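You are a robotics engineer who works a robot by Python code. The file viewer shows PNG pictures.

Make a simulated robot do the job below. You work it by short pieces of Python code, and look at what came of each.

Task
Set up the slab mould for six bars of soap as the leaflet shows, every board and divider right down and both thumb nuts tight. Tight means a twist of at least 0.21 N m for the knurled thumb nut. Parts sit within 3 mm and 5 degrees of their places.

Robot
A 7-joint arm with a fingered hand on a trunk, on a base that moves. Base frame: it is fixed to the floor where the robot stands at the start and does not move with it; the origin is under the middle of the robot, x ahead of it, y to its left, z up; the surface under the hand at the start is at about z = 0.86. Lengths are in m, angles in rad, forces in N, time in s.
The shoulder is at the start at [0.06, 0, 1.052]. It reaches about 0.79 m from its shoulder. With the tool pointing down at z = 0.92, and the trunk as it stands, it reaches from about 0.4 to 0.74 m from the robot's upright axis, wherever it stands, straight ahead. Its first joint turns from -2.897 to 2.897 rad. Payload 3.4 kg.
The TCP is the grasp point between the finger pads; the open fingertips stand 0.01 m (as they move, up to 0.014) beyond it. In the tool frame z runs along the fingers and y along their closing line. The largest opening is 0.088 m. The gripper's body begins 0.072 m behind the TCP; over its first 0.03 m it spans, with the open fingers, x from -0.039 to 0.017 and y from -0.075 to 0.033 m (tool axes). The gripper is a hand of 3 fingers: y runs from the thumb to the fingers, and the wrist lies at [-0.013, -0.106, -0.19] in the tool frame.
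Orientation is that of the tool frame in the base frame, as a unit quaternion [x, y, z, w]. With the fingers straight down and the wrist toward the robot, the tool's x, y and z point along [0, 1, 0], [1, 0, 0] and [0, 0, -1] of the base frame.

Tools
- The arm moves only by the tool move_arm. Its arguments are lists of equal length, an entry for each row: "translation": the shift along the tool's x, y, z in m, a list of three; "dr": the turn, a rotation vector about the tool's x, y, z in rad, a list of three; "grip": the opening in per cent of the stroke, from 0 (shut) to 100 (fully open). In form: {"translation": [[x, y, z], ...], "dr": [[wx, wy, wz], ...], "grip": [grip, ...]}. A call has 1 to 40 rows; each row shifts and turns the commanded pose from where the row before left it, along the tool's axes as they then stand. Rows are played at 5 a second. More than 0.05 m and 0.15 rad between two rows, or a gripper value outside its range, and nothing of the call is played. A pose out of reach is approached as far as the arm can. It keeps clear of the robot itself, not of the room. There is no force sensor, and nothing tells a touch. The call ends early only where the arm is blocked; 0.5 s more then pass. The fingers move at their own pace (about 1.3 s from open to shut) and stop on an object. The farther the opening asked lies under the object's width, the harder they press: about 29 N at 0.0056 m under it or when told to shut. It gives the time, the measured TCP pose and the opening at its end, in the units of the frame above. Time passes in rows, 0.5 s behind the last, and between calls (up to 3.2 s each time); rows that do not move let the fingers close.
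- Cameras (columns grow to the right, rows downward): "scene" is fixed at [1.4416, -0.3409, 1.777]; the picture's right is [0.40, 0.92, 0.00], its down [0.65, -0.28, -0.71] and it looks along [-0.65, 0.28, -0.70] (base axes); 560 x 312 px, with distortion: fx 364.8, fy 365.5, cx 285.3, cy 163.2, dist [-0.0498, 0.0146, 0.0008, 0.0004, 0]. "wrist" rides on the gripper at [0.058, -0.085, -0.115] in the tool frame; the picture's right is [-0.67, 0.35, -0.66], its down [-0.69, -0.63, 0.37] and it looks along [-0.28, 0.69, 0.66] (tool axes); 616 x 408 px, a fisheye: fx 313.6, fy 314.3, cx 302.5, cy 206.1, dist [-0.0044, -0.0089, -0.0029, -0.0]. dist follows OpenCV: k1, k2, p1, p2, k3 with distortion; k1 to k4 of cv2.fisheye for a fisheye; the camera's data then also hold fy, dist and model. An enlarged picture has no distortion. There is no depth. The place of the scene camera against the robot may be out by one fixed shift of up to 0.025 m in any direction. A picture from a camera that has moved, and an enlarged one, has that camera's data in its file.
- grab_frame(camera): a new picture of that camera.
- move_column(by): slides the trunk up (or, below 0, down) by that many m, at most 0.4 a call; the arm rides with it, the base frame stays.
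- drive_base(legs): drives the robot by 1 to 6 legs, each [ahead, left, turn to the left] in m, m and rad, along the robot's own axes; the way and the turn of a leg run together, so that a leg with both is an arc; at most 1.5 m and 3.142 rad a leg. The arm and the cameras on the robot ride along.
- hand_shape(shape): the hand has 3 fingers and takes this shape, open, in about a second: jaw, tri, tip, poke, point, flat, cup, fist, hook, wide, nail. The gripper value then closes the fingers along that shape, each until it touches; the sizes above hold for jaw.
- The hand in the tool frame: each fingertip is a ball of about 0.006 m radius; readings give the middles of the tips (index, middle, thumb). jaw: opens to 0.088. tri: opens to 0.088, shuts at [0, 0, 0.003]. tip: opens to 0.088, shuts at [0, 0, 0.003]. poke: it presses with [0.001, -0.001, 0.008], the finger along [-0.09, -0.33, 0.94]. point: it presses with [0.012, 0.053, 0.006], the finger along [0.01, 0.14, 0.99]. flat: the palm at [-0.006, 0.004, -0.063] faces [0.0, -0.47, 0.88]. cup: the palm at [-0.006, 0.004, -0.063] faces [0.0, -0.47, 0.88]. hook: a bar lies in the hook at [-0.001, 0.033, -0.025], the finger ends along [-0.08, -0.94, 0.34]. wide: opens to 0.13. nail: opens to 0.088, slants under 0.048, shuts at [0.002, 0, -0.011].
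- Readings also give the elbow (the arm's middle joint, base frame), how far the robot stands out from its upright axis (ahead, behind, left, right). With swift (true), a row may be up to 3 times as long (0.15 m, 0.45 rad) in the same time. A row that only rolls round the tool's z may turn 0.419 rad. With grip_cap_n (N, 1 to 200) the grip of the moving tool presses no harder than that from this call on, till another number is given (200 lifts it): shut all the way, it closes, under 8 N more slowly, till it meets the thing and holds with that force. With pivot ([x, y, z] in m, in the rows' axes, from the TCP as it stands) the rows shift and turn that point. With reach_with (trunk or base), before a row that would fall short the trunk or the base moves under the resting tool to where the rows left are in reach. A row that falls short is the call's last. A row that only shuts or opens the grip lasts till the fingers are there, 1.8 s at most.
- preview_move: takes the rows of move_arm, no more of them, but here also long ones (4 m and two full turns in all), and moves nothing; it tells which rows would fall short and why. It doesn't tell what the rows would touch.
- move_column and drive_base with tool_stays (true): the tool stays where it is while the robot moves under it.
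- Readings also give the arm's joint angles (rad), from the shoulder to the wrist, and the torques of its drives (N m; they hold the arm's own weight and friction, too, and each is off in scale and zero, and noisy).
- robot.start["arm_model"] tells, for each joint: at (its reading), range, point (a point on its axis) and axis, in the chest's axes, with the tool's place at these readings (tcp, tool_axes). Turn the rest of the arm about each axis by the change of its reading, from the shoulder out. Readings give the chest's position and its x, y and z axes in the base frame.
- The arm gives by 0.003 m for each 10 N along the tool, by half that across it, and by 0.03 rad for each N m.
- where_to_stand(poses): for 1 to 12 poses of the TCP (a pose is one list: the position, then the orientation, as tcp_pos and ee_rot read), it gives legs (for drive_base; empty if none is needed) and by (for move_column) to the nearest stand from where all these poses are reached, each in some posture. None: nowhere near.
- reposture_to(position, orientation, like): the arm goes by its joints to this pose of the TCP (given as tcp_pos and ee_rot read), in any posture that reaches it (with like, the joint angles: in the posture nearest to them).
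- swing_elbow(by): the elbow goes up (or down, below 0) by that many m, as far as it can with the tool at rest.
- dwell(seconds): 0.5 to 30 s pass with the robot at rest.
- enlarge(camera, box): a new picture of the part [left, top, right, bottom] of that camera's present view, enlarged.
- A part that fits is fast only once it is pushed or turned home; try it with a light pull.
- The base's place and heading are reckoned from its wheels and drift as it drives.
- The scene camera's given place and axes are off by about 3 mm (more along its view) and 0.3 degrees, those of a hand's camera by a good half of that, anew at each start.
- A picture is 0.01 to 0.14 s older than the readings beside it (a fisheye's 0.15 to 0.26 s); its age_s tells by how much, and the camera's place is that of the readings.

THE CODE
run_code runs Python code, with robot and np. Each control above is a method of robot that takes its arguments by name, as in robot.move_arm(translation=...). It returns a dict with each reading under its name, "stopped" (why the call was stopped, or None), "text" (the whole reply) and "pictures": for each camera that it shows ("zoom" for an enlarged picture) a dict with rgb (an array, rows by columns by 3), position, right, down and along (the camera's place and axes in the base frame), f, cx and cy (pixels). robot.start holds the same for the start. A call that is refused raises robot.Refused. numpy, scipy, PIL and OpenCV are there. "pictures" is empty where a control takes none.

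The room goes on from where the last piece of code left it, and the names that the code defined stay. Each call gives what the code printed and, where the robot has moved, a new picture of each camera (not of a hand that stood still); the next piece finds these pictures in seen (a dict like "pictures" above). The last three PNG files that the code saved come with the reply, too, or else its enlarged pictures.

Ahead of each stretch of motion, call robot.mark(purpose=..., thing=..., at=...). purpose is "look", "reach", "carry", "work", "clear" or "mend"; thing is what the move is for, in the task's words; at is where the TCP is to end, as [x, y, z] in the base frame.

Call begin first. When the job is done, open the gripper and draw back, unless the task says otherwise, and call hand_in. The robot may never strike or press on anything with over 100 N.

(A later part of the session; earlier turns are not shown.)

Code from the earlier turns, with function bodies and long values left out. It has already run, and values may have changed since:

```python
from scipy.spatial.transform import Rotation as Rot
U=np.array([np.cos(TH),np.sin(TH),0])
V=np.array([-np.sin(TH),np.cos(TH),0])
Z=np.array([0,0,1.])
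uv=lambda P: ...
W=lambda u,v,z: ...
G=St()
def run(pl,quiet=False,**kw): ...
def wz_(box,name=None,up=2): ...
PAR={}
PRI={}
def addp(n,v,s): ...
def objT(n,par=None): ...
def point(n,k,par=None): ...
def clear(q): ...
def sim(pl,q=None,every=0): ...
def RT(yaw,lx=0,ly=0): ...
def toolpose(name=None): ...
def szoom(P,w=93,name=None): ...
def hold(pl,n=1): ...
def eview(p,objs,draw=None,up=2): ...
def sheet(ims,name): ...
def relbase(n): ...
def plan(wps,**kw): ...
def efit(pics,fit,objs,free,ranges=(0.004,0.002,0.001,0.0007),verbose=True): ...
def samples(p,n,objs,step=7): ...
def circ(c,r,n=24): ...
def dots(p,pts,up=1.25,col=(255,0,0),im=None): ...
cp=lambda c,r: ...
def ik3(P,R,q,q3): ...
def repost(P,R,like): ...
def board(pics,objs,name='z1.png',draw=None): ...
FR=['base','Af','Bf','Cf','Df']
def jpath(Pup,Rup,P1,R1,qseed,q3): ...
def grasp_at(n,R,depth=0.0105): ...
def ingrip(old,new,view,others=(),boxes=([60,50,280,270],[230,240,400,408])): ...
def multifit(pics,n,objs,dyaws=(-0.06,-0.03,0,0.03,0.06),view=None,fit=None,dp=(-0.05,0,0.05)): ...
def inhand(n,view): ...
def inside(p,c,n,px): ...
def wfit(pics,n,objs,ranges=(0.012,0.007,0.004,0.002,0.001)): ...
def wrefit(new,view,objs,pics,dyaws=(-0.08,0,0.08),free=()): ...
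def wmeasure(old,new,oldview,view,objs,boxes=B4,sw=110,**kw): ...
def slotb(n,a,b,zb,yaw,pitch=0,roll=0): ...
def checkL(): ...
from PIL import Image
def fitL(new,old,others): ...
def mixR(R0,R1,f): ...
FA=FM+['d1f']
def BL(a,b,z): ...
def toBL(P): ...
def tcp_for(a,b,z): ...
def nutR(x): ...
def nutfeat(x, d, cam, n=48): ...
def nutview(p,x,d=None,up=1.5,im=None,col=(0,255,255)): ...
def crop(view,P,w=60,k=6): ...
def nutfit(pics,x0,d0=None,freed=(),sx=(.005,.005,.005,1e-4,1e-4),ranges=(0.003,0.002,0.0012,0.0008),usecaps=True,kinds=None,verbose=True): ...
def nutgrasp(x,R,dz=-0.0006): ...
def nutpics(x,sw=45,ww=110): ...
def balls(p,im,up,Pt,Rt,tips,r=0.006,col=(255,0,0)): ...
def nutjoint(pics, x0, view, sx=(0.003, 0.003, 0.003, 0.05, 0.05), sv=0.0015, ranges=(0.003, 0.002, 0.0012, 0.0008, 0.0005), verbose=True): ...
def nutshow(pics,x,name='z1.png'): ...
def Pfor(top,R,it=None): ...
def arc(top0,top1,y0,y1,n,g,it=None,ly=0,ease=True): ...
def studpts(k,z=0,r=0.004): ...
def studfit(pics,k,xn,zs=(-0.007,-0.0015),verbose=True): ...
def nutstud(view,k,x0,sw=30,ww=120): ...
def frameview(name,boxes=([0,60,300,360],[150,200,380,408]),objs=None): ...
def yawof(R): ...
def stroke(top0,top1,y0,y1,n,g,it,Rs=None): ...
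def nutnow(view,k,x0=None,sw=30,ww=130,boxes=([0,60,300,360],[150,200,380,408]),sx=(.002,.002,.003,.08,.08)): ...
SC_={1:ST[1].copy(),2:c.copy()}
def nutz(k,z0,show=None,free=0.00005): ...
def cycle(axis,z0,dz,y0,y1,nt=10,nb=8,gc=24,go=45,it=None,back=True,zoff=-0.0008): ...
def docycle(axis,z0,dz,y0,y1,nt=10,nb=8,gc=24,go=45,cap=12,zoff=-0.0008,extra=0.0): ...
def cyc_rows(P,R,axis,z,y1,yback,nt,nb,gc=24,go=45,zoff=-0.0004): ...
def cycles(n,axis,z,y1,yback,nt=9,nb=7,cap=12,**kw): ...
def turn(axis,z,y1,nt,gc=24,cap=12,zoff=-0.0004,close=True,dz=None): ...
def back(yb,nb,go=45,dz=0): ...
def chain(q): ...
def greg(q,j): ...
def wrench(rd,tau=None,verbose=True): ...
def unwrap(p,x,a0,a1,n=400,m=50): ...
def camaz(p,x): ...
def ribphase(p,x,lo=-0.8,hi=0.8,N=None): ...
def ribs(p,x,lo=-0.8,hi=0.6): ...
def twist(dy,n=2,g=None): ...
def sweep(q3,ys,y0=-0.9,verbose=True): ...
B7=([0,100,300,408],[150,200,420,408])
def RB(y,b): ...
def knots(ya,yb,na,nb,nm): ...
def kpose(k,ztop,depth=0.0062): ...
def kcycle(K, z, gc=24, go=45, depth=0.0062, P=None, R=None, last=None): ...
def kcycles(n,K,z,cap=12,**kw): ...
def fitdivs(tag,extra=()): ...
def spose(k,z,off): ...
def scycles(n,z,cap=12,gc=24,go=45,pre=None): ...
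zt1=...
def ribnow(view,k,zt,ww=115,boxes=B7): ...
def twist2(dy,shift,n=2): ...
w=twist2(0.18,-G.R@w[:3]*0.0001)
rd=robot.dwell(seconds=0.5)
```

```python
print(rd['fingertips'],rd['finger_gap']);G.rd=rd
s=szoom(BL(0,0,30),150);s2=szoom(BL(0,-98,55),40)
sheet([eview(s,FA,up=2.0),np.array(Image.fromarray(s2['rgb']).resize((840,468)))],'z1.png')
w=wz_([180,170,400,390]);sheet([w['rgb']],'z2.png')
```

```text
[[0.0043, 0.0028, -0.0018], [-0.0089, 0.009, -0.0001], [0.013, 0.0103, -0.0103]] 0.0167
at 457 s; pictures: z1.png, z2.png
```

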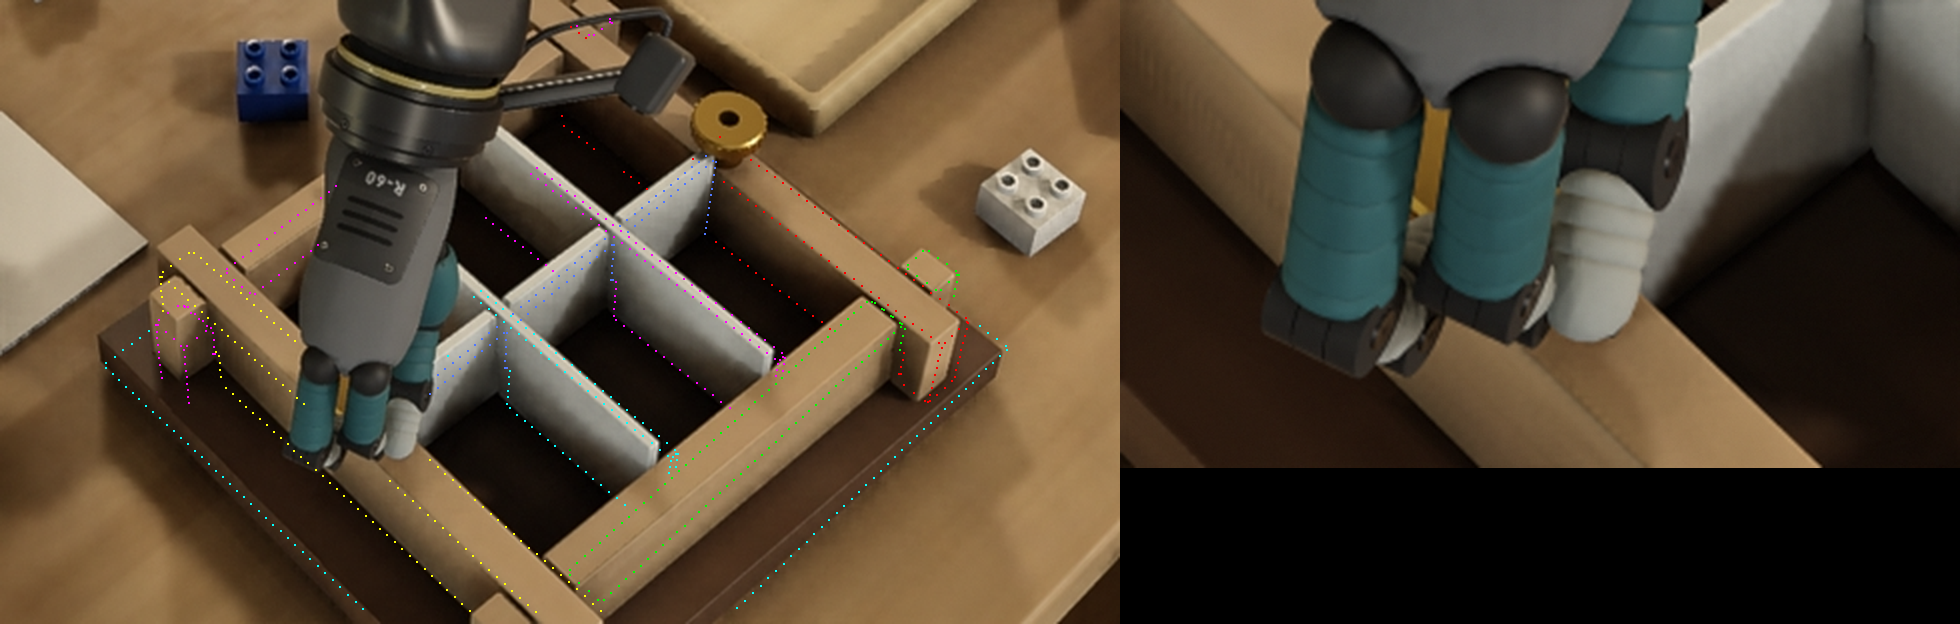

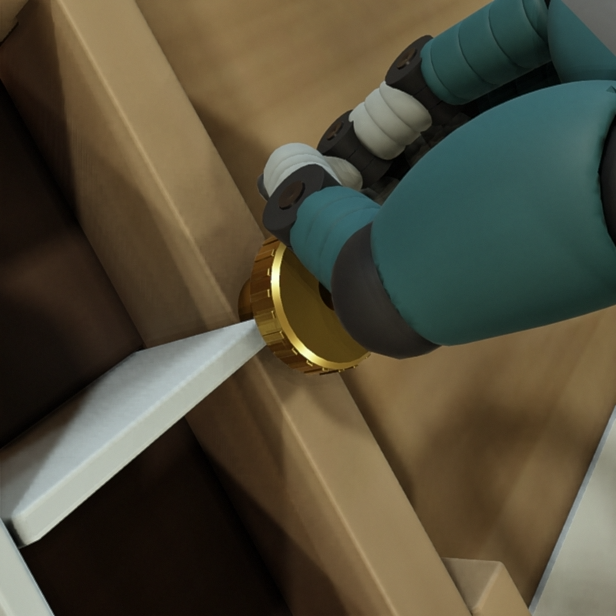

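```python
OLD={k:PAR[k].copy() for k in FA}
PAR['Lf']=PAR['Lf@75'].copy();PAR['d2f']=PAR['d2f@75'].copy();PAR['d1f']=PAR['d1f@75'].copy();OLD={k:PAR[k].copy() for k in FA}
def setrigid(m):
    c=OLD['base'][:2];Rz=np.array([[np.cos(m[2]),-np.sin(m[2])],[np.sin(m[2]),np.cos(m[2])]])
    for k in FA:
        x=OLD[k].copy();x[:2]=c+Rz@(x[:2]-c)+m[:2];x[3]+=m[2];PAR[k]=x;PRI[k]=(x.copy(),PRI[k][1])
def fitbase(m0):
    sp=[szoom(BL(0,0,20),150),szoom(BL(-90,-110,20),70),szoom(BL(100,110,20),70),szoom(BL(100,-110,20),70)]
    setrigid(np.array(m0));PRI['base']=(PAR['base'].copy(),np.array([.01,.01,.00001,.1]))
    b0=OLD['base']
    for rg in ((0.004,0.002),(0.0015,0.001,0.0007)):
        efit(sp,['base'],FA,['base'],ranges=rg,verbose=False);m=np.r_[PAR['base'][:2]-b0[:2],PAR['base'][3]-b0[3]];setrigid(m);PRI['base']=(PAR['base'].copy(),np.array([.01,.01,.00001,.1]))
    print('mould moved',m);return m,sp
m,sp=fitbase([-0.0035,0.002,-0.035])
sheet([eview(sp[0],FA,up=2.4)],'z1.png')
```

```text
mould moved [-0.007   0.0023 -0.0433]
at 457 s; pictures: z1.png
```

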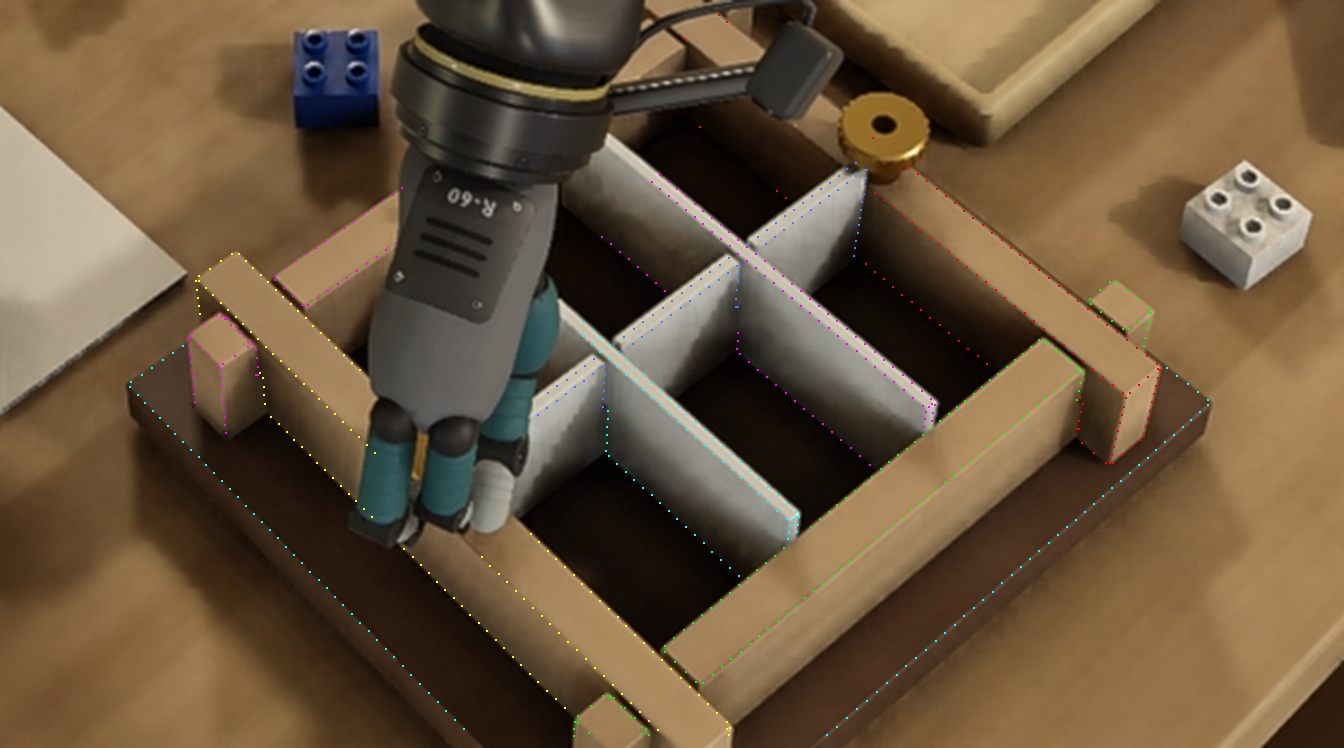

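```python
tb,Rb=objT('base')
Rz=Rot.from_rotvec([0,0,m[2]]).as_matrix();c0=W(OLD['base'][0],OLD['base'][1],0)
SC_OLD={k:v.copy() for k,v in SC_.items()}
for k in (1,2): SC_[k]=c0+Rz@(SC_OLD[k]-c0)+m[0]*U+m[1]*V
ST={1:point('base',('s',-1)),2:point('base',('s',1))};print(uv(SC_[1]),uv(SC_[2]))
axis1=W(uv(SC_[1])[0],uv(SC_[1])[1],0)
ITd=np.array([-2.3,0.5,-4.8])/1000
Rs=RT(-0.53,0,0);Pa=axis1+0.0015*U+0.0015*V+(zt1+0.002)*Z-Rs@ITd
Pl=G.P+0.016*Z
pl=[[G.P+0.005*Z,G.R,10],[G.P+0.012*Z,G.R,10],[G.P+0.018*Z,G.R,24]]
pl+=plan([(Pa+0.019*Z,Rs,47,0.6)],P=pl[-1][0],R=G.R,g=47)
pl=hold(pl,1);q=sim(pl)
for p,r,g in pl: print(toBL(p).round(1),g)
robot.mark(purpose='mend',thing='second thumb nut, regrip after the thumb slipped',at=[float(v) for v in Pa])
rd=run(pl,grip_cap_n=12);print(rd['fingertips']);wrench(rd);print(clear(np.array(rd['joint angles'])))
```

```text
[ 0.8133 -0.452   0.9319] [ 0.8198 -0.2559  0.9319]
rows 16 q [ 0.01  0.82 -0.46  1.29  0.31  0.47  0.1 ] err 0.0001 clear 0.092 cam 0.183 ext 0.546
[ 14.8 -96.2  67.8] 10
[ 14.8 -96.2  74.8] 10
[ 14.8 -96.2  80.8] 24
[ 14.5 -96.2  80.8] 47
[ 13.6 -96.1  80.7] 47
[ 12.3 -95.9  80.6] 47
[ 11.  -95.7  80.4] 47
[  9.6 -95.5  80.3] 47
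[  8.3 -95.3  80.2] 47
[  7.  -95.1  80.1] 47
[  5.6 -94.9  80. ] 47
[  4.3 -94.7  79.8] 47
[  3.  -94.6  79.7] 47
[  2.1 -94.4  79.6] 47
[  1.8 -94.4  79.6] 47
[  1.8 -94.4  79.6] 47
t 460.1 stopped None uvz [ 0.8127 -0.4519  0.9611] err mm(uvz) [-2.8122 -3.5737 -2.3446] rot err [-0.0038 -0.0013 -0.0048] gap 0.0374
  q [0.03, 0.817, -0.445, 1.306, 0.288, 0.45, 0.105] tau [0.1, -11.45, -1.75, -4.84, -0.11, -0.42, 0.02] elbow [ 0.4519 -0.2814  1.263 ] chest z 1.1073
[[0.005, 0.0264, 0.0038], [-0.0089, 0.0257, 0.0044], [0.0, -0.0277, 0.0027]]
dtau [ 0.27  0.13  0.18 -0.28 -0.04  0.03 -0.03] F(tool) [-0.   0.1  0.1] M [ 0.023 -0.007 -0.039] +-0.070
(np.float64(0.08750389372126127), np.float64(0.18040265629165395))
at 460 s; pictures: scene, wrist
```

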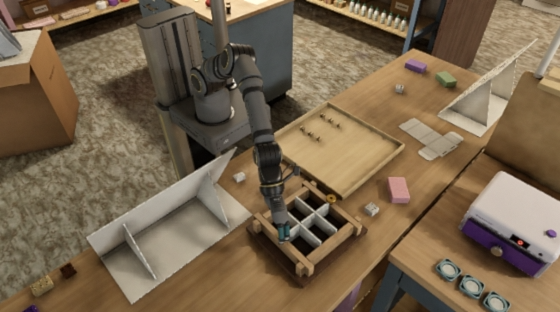

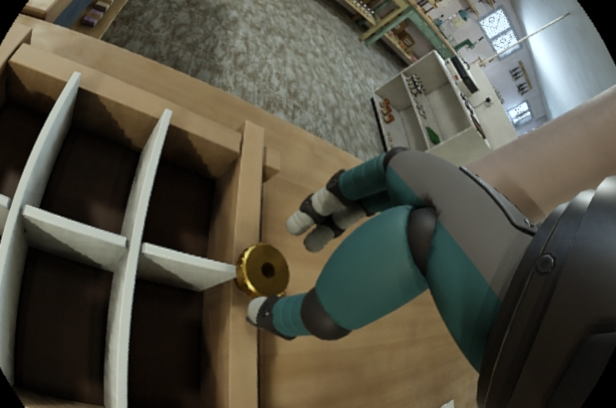

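```python
m,sp=fitbase(m);tb,Rb=objT('base')
Rz=Rot.from_rotvec([0,0,m[2]]).as_matrix()
for k in (1,2): SC_[k]=c0+Rz@(SC_OLD[k]-c0)+m[0]*U+m[1]*V
axis1=W(uv(SC_[1])[0],uv(SC_[1])[1],0)
sp,objs=fitdivs('85')
ph=ribnow('v85',1,zt1)
sheet([eview(p,objs,up=1.6) for p in sp[:2]],'z2.png')
```

```text
mould moved [-0.0072  0.0028 -0.0455]
Lf@85 top [ 0.5  0.  52.9] yaw 1.5646 roll 0.0004 pitch -0.0044 bottom ends [ 1.  88.5 -2.7] [ -0.1 -88.   -3.4]
d2f@85 top [  1.  -30.5  52.9] yaw 0.0041 roll -0.0020 pitch -0.0019 bottom ends [ 84.8 -30.2   1.1] [-82.5 -30.9   0.8]
d1f@85 top [ 0.9 31.  52.7] yaw 0.0163 roll 0.0025 pitch -0.0010 bottom ends [84.6 32.5  0.8] [-82.7  29.8   0.6]
rib phase -0.018 amp 63.1 nut in tool [ 0.3  0.7 13.7] nut [ 0.813  -0.4515  0.9473  0.0061  0.011 ]
tips [array([  24.4, -106.5,   73.4]), array([  17. , -118.3,   72.8]), array([-25.2, -84.4,  74.4])]
at 460 s; pictures: z1.png, z2.png
```

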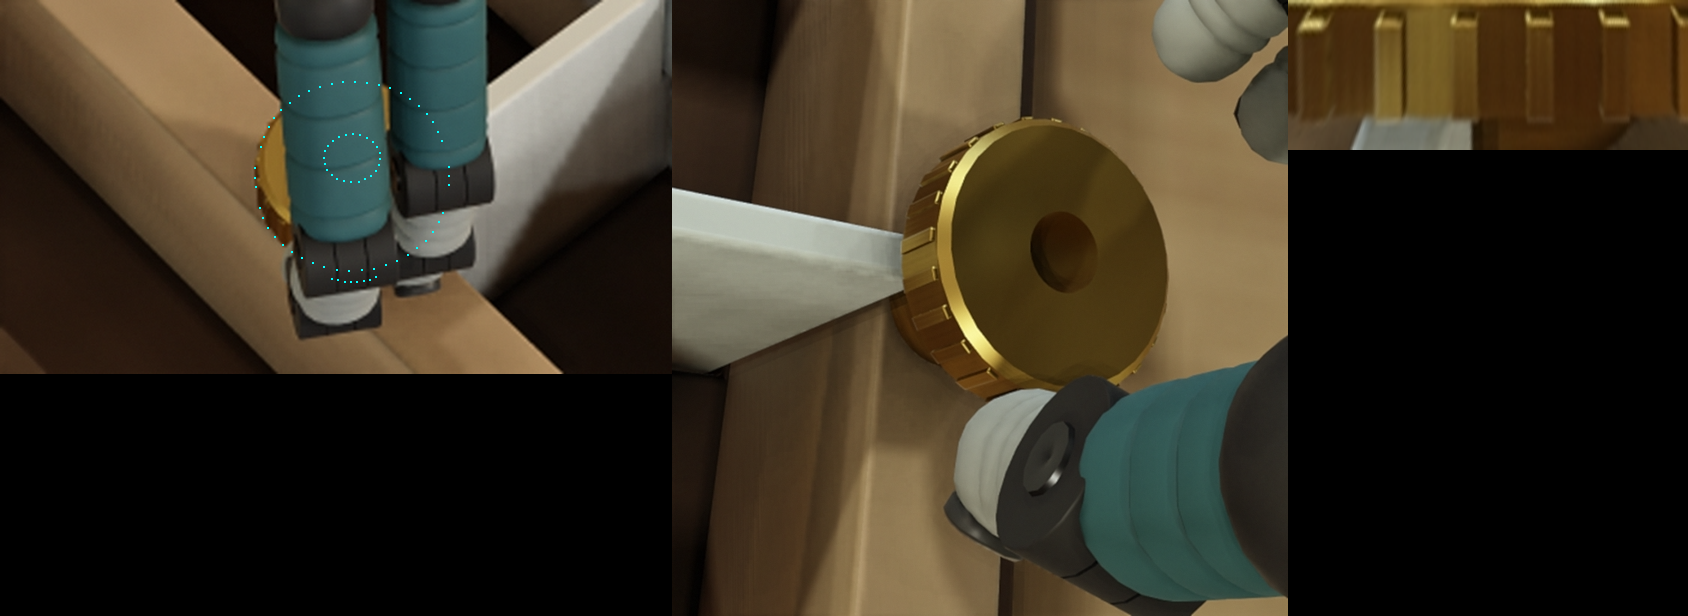

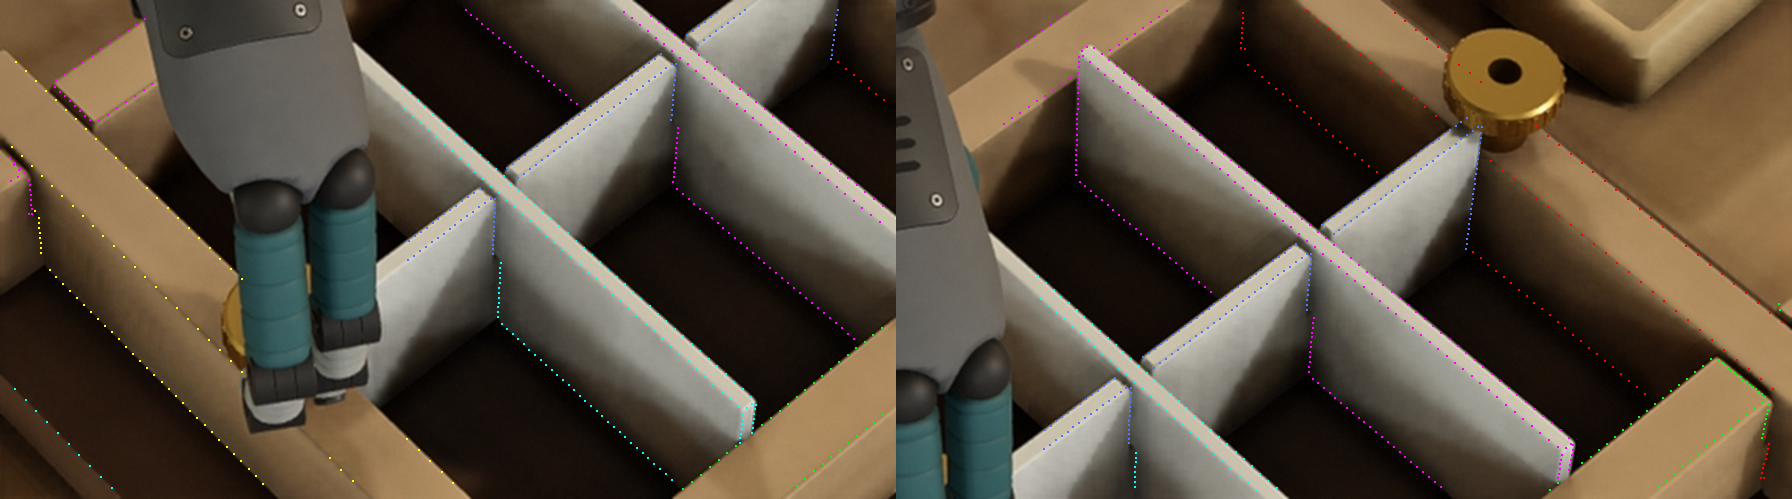

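```python
Pt,Rt=toolpose()
Pg=G.P+Rt@np.array([0.0040,0.0002,0.0185])
robot.mark(purpose='work',thing='second thumb nut, check that it is tight',at=[float(v) for v in Pg])
rd=run(hold(plan([(Pg,None,45,0.25)]),1));wrench(rd);print(clear(np.array(rd['joint angles'])))
```

```text
t 461.5 stopped None uvz [ 0.8139 -0.4492  0.9406] err mm(uvz) [-3.9302 -4.1652 -4.3343] rot err [-0.0019 -0.0007 -0.0048] gap 0.0379
  q [0.031, 0.853, -0.436, 1.309, 0.295, 0.414, 0.11] tau [-0.03, -11.83, -1.9, -4.77, -0.07, -0.54, 0.05] elbow [ 0.4577 -0.2851  1.2535] chest z 1.1073
dtau [ 0.14 -0.19  0.07 -0.31 -0.   -0.09 -0.  ] F(tool) [ 0.1  0.4 -0.2] M [ 0.008  0.001 -0.015] +-0.070
(np.float64(0.08105163456951853), np.float64(0.18849314621319366))
at 461 s; pictures: scene, wrist
```

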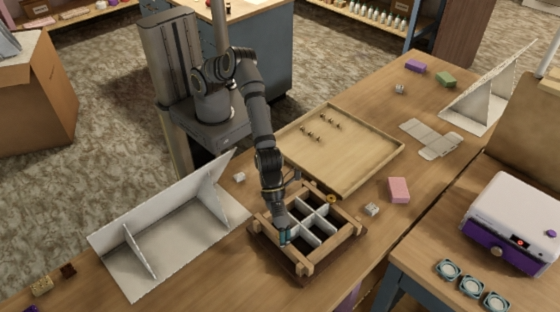

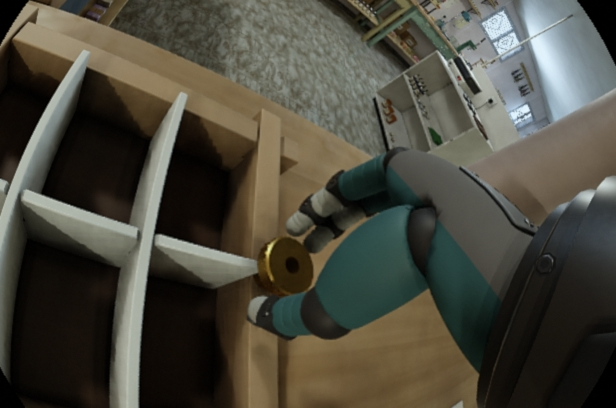

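```python
ph=ribnow('v86',1,zt1)
```

```text
rib phase -0.018 amp 62.1 nut in tool [-2.2  1.1 -3.3] nut [ 0.8131 -0.4516  0.9472 -0.0078  0.0005]
tips [array([  25.5, -104.2,   56.4]), array([  18.1, -116. ,   55.8]), array([-23.4, -83.1,  57.1])]
at 461 s; pictures: z1.png
```

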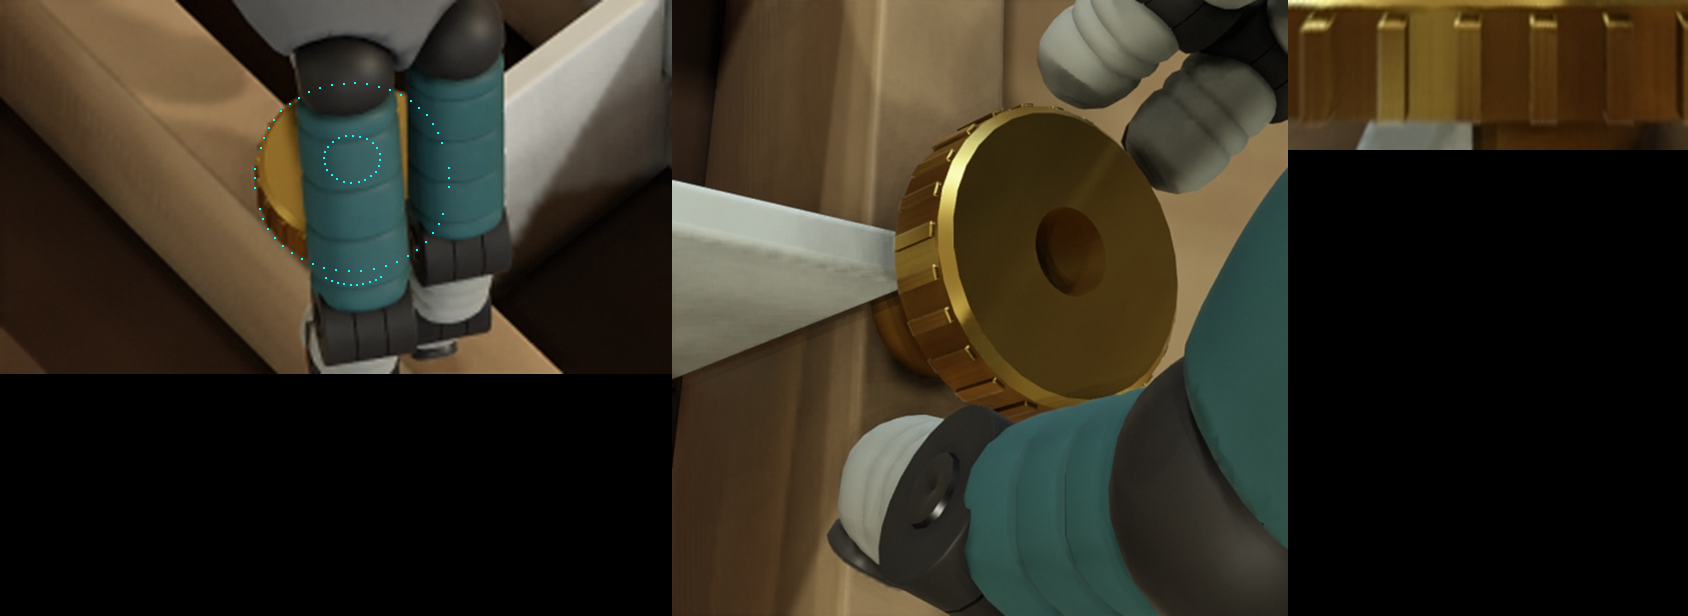

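```python
ITg=np.array([-4.0,0.5,-4.0])/1000
Pn=G.P+G.R@np.array([0.0020,0.0005,0.0011])
y=yawof(G.R);t=Pn+G.R@ITg
pl=[[Pn,G.R,45],[Pn,G.R,13]]+hold(stroke(t,t-0.0005*Z,y,y-0.42,4,13,ITg,G.R),1)
rd=run(pl,quiet=True,grip_cap_n=200);print('t',rd['time'],rd['fingertips'],rd['finger_gap'],rd['stopped']);w=wrench(rd)
```

```text
t 464.0 [[0.0043, 0.0013, -0.0005], [-0.0084, 0.0188, 0.0049], [-0.0038, -0.0079, 0.0002]] 0.0122 None
dtau [ 3.96 -1.62 -3.46  0.69 -1.   -0.12  0.06] F(tool) [-4.9  3.7 -3.5] M [-0.048 -0.042  0.213] +-0.064
at 464 s; pictures: scene, wrist
```

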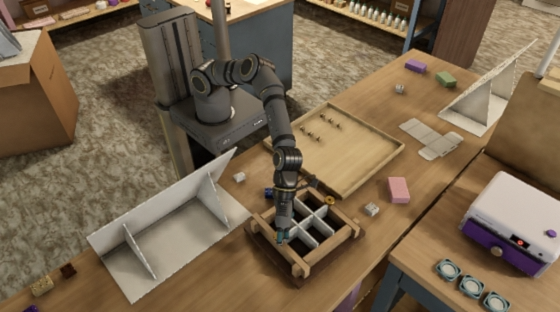

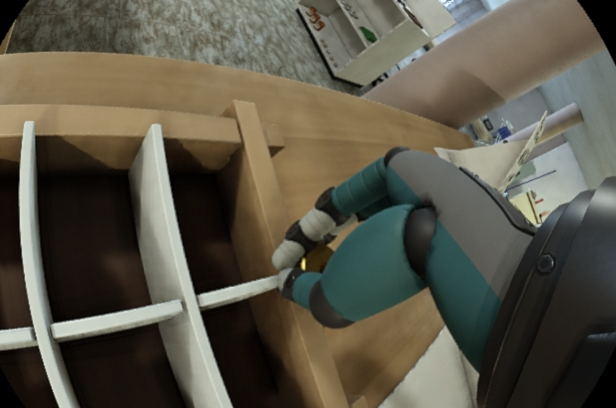

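```python
ph=ribnow('v87',1,zt1)
```

```text
rib phase 0.100 amp 22.9 nut in tool [-12.5   5.  -11.9] nut [ 0.8129 -0.4517  0.9473 -0.0018 -0.0003]
tips [array([ 10.6, -84.9,  52.2]), array([  11.4, -106.4,   46.6]), array([ -1.5, -82.7,  51.5])]
at 464 s; pictures: z1.png
```

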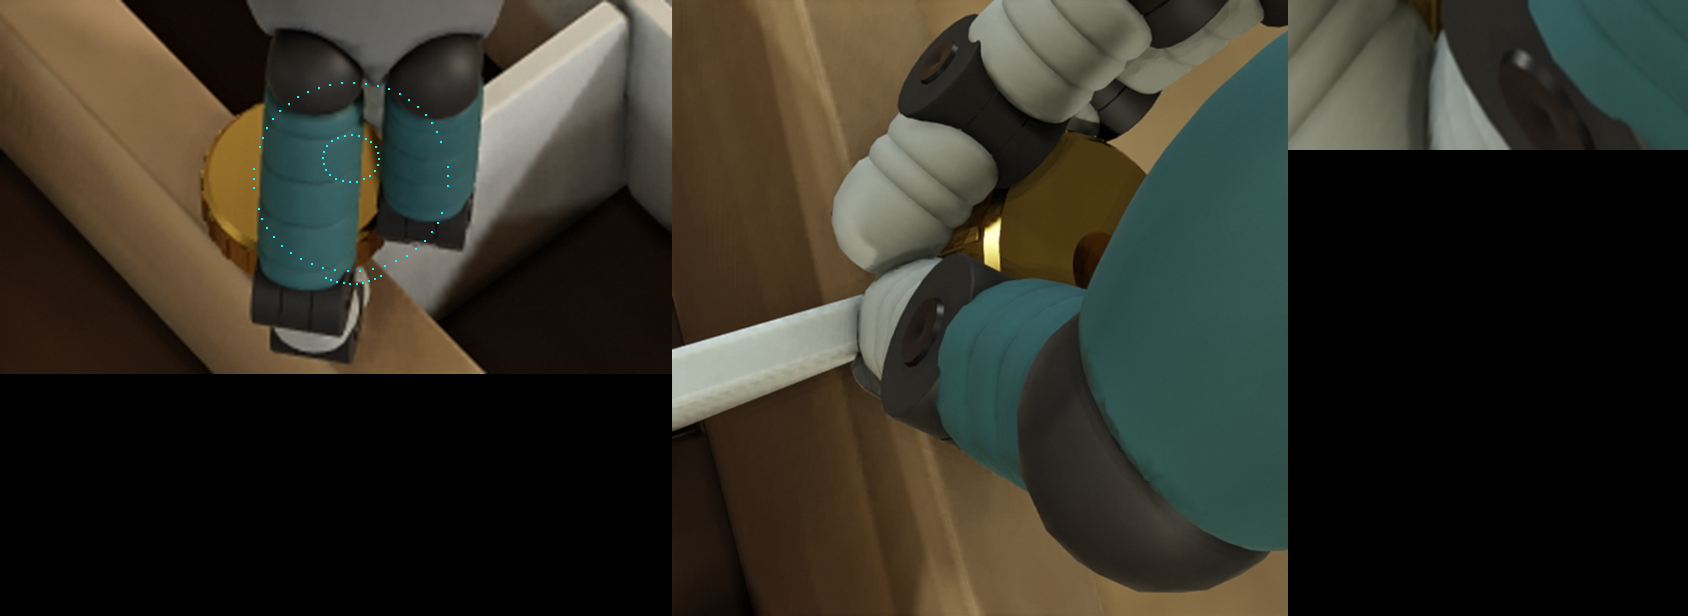

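```python
m,sp0=fitbase(m+np.array([-0.003,-0.003,-0.035]));tb,Rb=objT('base')
Rz=Rot.from_rotvec([0,0,m[2]]).as_matrix()
for k in (1,2): SC_[k]=c0+Rz@(SC_OLD[k]-c0)+m[0]*U+m[1]*V
print(uv(SC_[1]))
sp,objs=fitdivs('88')
frameview('v88',B7);Pt,Rt=toolpose();print('tips',[toBL(Pt+Rt@np.array(t)).round(1) for t in G.rd['fingertips']],'nut in tool',Rt.T@(W(*uv(SC_[1])[:2],zt1)-Pt)*1000,'tool-cmd',uv(Pt-G.P))
sheet([eview(sp0[0],objs,up=2.4)],'z1.png')
```

```text
mould moved [-0.0086 -0.0053 -0.0701]
[ 0.8091 -0.4595  0.9319]
Lf@88 top [ 2.5  0.4 52.9] yaw 1.5698 roll 0.0441 pitch -0.0073 bottom ends [ 0.1 89.1 -2.4] [ -0.1 -87.5  -3.7]
d2f@88 top [  1.4 -29.9  52.9] yaw -0.0004 roll -0.0087 pitch -0.0026 bottom ends [ 85.2 -30.4   1.2] [-82.1 -30.3   0.7]
d1f@88 top [ 0.9 31.6 52.7] yaw 0.0046 roll -0.0032 pitch -0.0025 bottom ends [84.7 31.8  0.9] [-82.7  31.    0.5]
tips [array([ 12. , -80.4,  53.6]), array([  13.2, -102. ,   48.1]), array([ -0.1, -78.4,  53. ])] nut in tool [-16.4633   7.2307 -10.3897] tool-cmd [-0.0025  0.0006 -0.0064]
at 464 s; pictures: z1.png
```

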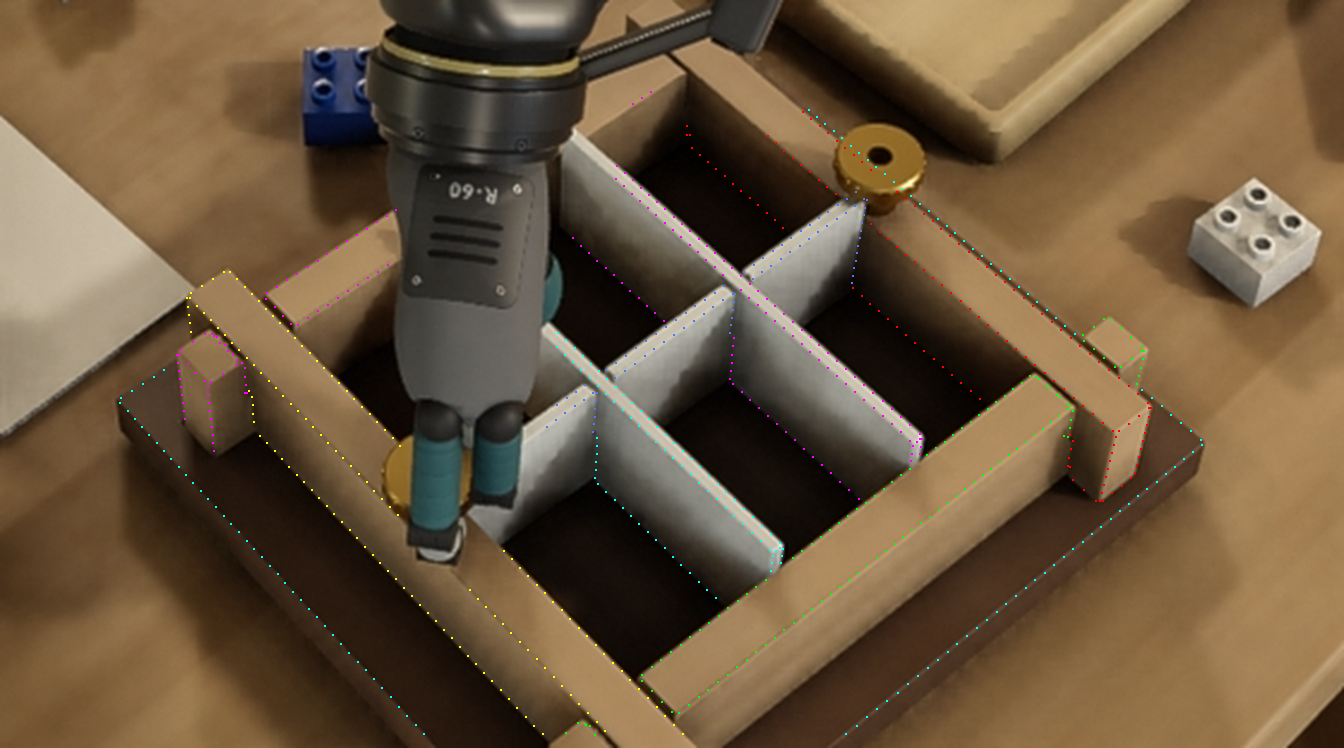

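```python
Pu=G.P+0.022*Z
robot.mark(purpose='clear',thing='second thumb nut',at=[float(v) for v in Pu])
pl=[[G.P+0.001*Z,G.R,47]]+hold(plan([(Pu,None,47,0.4)],P=G.P+0.001*Z,R=G.R,g=47),1)
rd=run(pl,grip_cap_n=12);print(rd['fingertips']);wrench(rd)
```

```text
t 465.4 stopped None uvz [ 0.8165 -0.448   0.961 ] err mm(uvz) [-4.1269 -3.4197 -4.3343] rot err [ 0.002   0.0003 -0.0021] gap 0.0425
  q [-0.201, 1.0, -0.784, 1.15, 0.267, 0.684, 0.684] tau [-0.12, -12.04, -3.31, -4.11, -0.22, -0.28, 0.07] elbow [ 0.4726 -0.2394  1.2276] chest z 1.107
[[0.0047, 0.0282, 0.0026], [-0.0089, 0.0273, 0.0024], [-0.0008, -0.0275, 0.0023]]
dtau [ 0.04 -0.76  0.15 -0.19  0.02  0.1   0.02] F(tool) [-0.2 -1.  -1. ] M [0.015 0.01  0.025] +-0.064
at 465 s; pictures: scene, wrist
```

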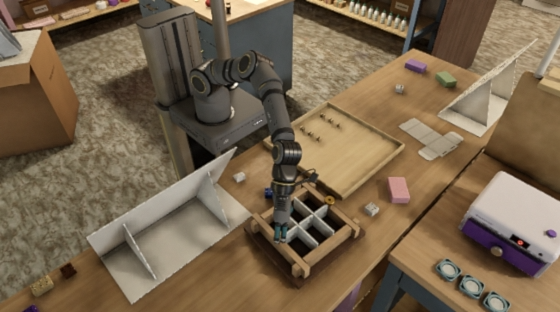

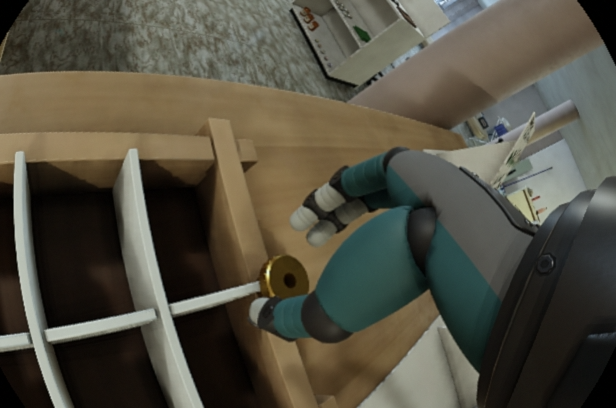

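```python
m,sp0=fitbase(m);tb,Rb=objT('base')
Rz=Rot.from_rotvec([0,0,m[2]]).as_matrix()
for k in (1,2): SC_[k]=c0+Rz@(SC_OLD[k]-c0)+m[0]*U+m[1]*V
sp,objs=fitdivs('89')
ph=ribnow('v89',1,zt1);print(PAR['v89'],'phase rel. base %.3f'%(ph-m[2]),'before: %.3f'%(-0.018+0.0455))
sheet([eview(p,FA,up=1.1) for p in G.big],'z2.png')
```

```text
mould moved [-0.0088 -0.0053 -0.0707]
Lf@89 top [ 2.3  0.4 52.9] yaw 1.5688 roll 0.0397 pitch -0.0074 bottom ends [ 0.2 89.1 -2.4] [ -0.1 -87.4  -3.7]
d2f@89 top [  1.6 -30.2  52.9] yaw 0.0016 roll -0.0038 pitch -0.0014 bottom ends [ 85.4 -30.3   1.1] [-82.  -30.5   0.8]
d1f@89 top [ 1.  31.6 52.7] yaw 0.0069 roll -0.0036 pitch -0.0023 bottom ends [84.8 32.   0.9] [-82.5  30.8   0.5]
rib phase -0.037 amp 66.7 nut in tool [-13.9   4.7  13.3] nut [ 0.8089 -0.4594  0.9472 -0.0016  0.0007]
tips [array([  28.8, -104.9,   74.2]), array([  17.7, -112.7,   74.3]), array([-10.2, -64.8,  74.5])]
[ 0.0005 -0.0017 -0.0018  0.0011  0.0001 -0.0013] phase rel. base 0.034 before: 0.028
at 465 s; pictures: z1.png, z2.png
```

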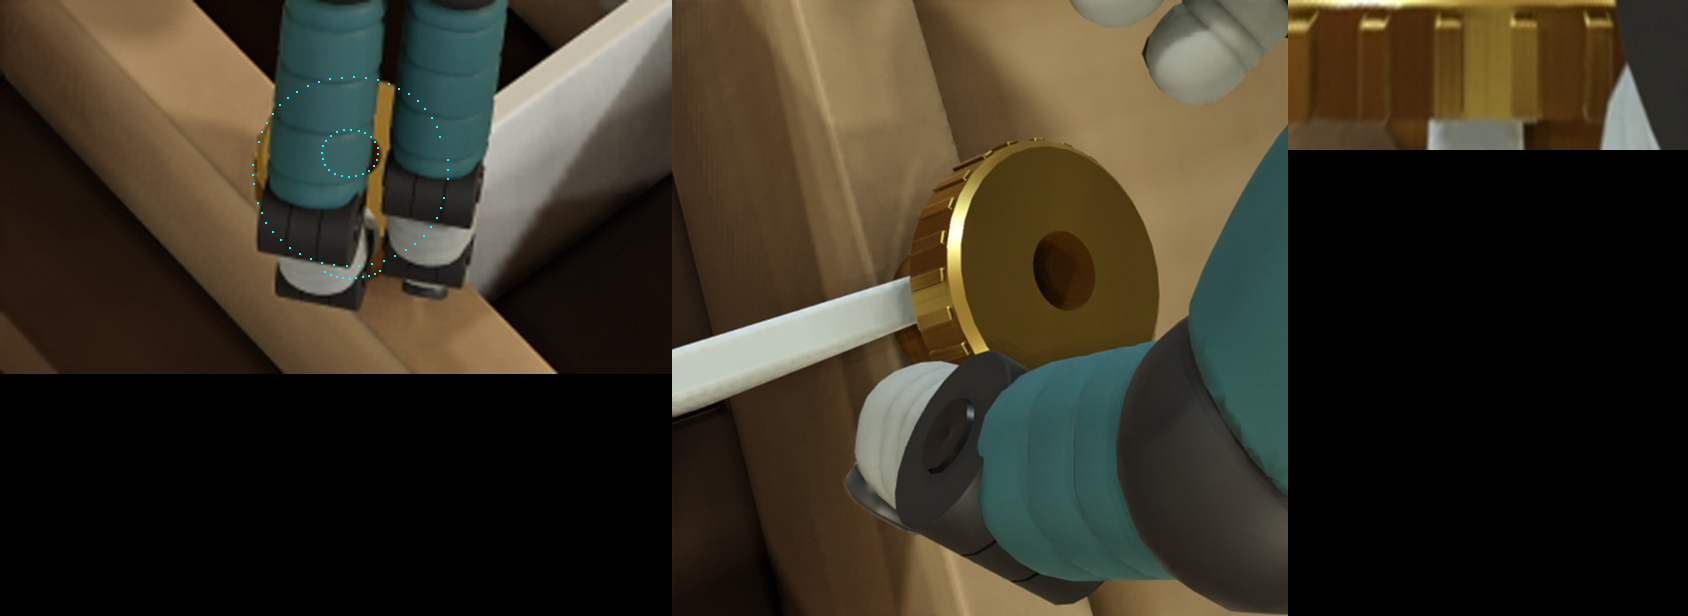

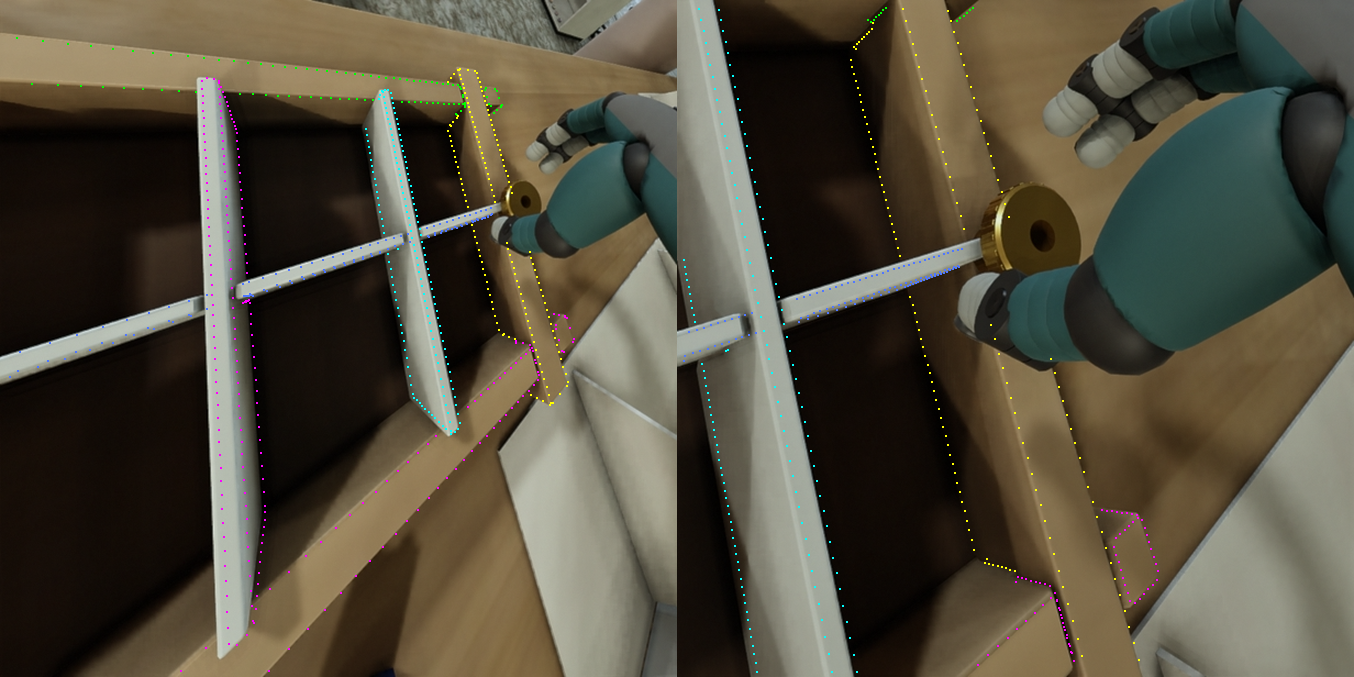

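```python
wp=G.big+[wz_([0,270,130,400]),wz_([130,240,270,380]),wz_([0,120,200,320])]
sp=[szoom(BL(0,-60,35),50),szoom(BL(0,0,35),50),szoom(BL(0,60,35),50),szoom(BL(0,0,35),125)]
nm=['Lf@90','d2f@90','d1f@90']
for a_,b_ in zip(nm,['Lf@89','d2f@89','d1f@89']): addp(a_,PAR[b_],[.002,.002,.001,.03,.1,.02])
objs=FR+nm
efit(wp+sp,objs,objs,nm+['v89'],ranges=(0.002,0.0015,0.001,0.0007,0.0005))
for v in nm: relbase(v)
sheet([eview(p,objs,up=1.0) for p in wp[2:4]],'z1.png');sheet([eview(p,objs,up=1.15) for p in sp[:3]],'z2.png')
```

```text
v89/Af n52 0.29 | v89/Bf n67 0.62 | v89/Cf n97 0.90 | v89/Lf@90 n49 0.80 | v89/d2f@90 n111 0.51 | v89/d1f@90 n107 0.41 | v89/Af n44 0.63 | v89/Cf n112 0.73 | v89/Lf@90 n67 0.38 | v89/d2f@90 n124 0.20 | v89/Af n33 0.33 | v89/Lf@90 n63 0.66 | v89/d2f@90 n93 0.38 | v89/d1f@90 n105 0.45 | v89/Cf n32 0.87 | v89/Lf@90 n131 0.19 | v89/d2f@90 n111 0.19 | v89/Bf n81 0.55 | v89/Lf@90 n69 0.25 | v89/d2f@90 n137 0.30 | v89/d1f@90 n97 0.42 | sc/Cf n43 0.89 | sc/Lf@90 n60 0.21 | sc/d2f@90 n89 0.65 | sc/d1f@90 n11 0.58 | sc/Lf@90 n118 0.12 | sc/d2f@90 n56 0.11 | sc/d1f@90 n122 0.27 | sc/base n15 1.17 | sc/Df n44 1.26 | sc/Lf@90 n118 0.34 | sc/d2f@90 n10 0.36 | sc/d1f@90 n122 0.23 | sc/base n93 0.33 | sc/Af n67 1.14 | sc/Bf n84 1.13 | sc/Cf n97 0.66 | sc/Df n114 0.49 | sc/Lf@90 n59 0.99 | sc/d2f@90 n72 0.65 | sc/d1f@90 n98 0.39
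Lf@90 top [ 2.1  1.7 52.2] yaw 1.5731 roll 0.0624 pitch 0.0011 bottom ends [-1.6 89.9 -3.8] [ -1.2 -86.7  -3.6]
d2f@90 top [  0.3 -30.1  53.2] yaw 0.0020 roll 0.0050 pitch -0.0005 bottom ends [ 84.  -29.7   1.2] [-83.3 -30.    1.1]
d1f@90 top [ 1.5 31.4 53.3] yaw 0.0060 roll -0.0082 pitch -0.0031 bottom ends [85.3 31.5  1.6] [-82.   30.5   1.1]
at 465 s; pictures: z1.png, z2.png
```

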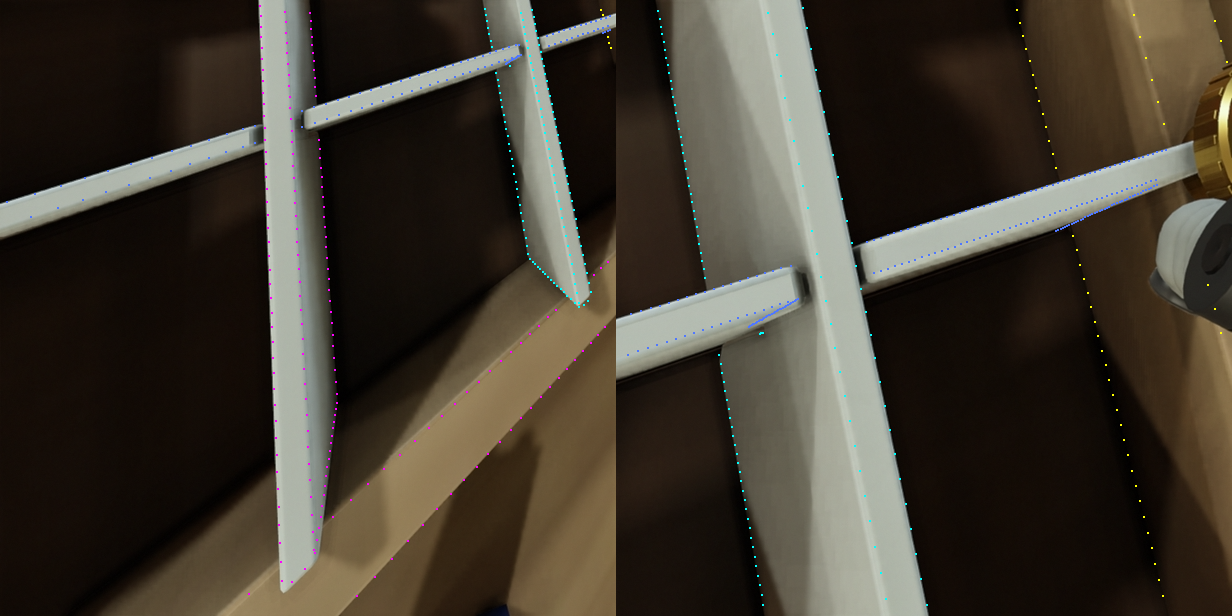

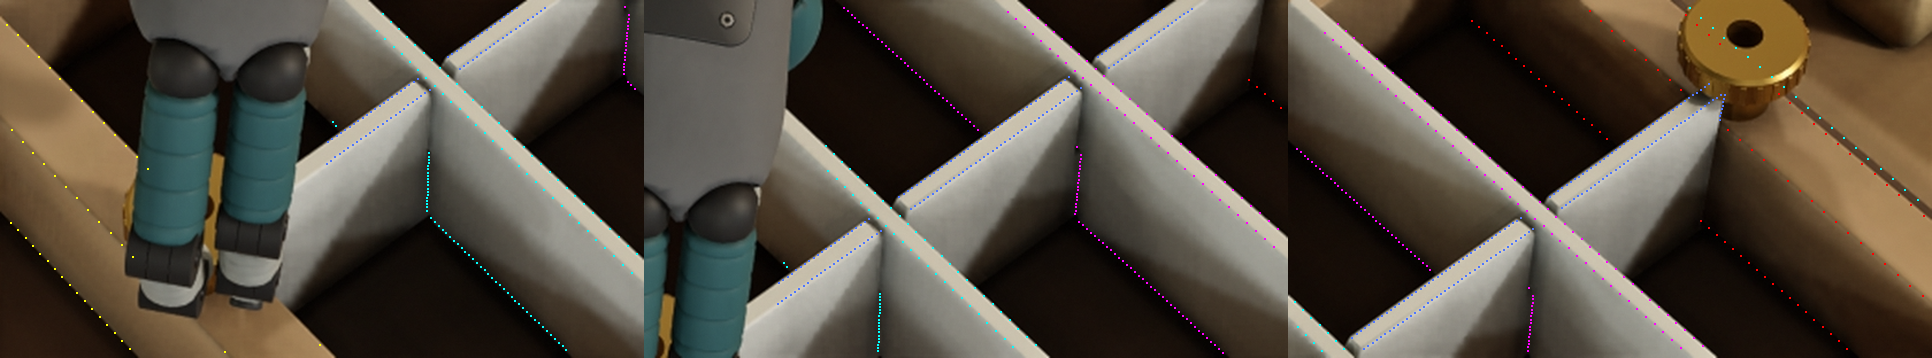

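```python
Pe=W(0.70,-0.22,1.06);Re=RT(-0.7,0,0)
pl=plan([(G.P+0.04*Z,None,70,0.7),(Pe,Re,100,0.8)])
q=sim(pl,every=2)
robot.mark(purpose='clear',thing='slab mould',at=[float(v) for v in Pe])
rd=run(hold(pl,1),grip_cap_n=200)
```

```text
0 [-0.21  1.   -0.79  1.13  0.26  0.71  0.69] 0.0 [0.134 0.228]
2 [-0.27  0.9  -0.82  1.18  0.24  0.75  0.67] 0.0 [0.153 0.222]
4 [-0.48  0.76 -0.88  1.41  0.17  0.7   0.7 ] 0.0 [0.157 0.224]
6 [-0.72  0.63 -0.97  1.59  0.08  0.68  0.77] 0.0 [0.172 0.244]
8 [-0.97  0.54 -1.08  1.72 -0.01  0.69  0.87] 0.0 [0.199 0.277]
10 [-1.2   0.47 -1.17  1.79 -0.1   0.73  0.96] 0.0 [0.229 0.313]
rows 12 q [-1.22  0.46 -1.18  1.8  -0.11  0.73  0.98] err 0.0000 clear 0.134 cam 0.221 ext 0.520
t 468.5 stopped None uvz [ 0.696  -0.2228  1.0569] err mm(uvz) [-3.9848 -2.8207 -3.1   ] rot err [-0.0004 -0.0063 -0.0032] gap 0.0865
  q [-1.26, 0.468, -1.227, 1.826, -0.084, 0.716, 0.958] tau [-0.52, -6.02, -3.06, -4.32, -0.4, -0.37, 0.07] elbow [ 0.3062 -0.1562  1.3349] chest z 1.1068
at 469 s; pictures: scene, wrist
```

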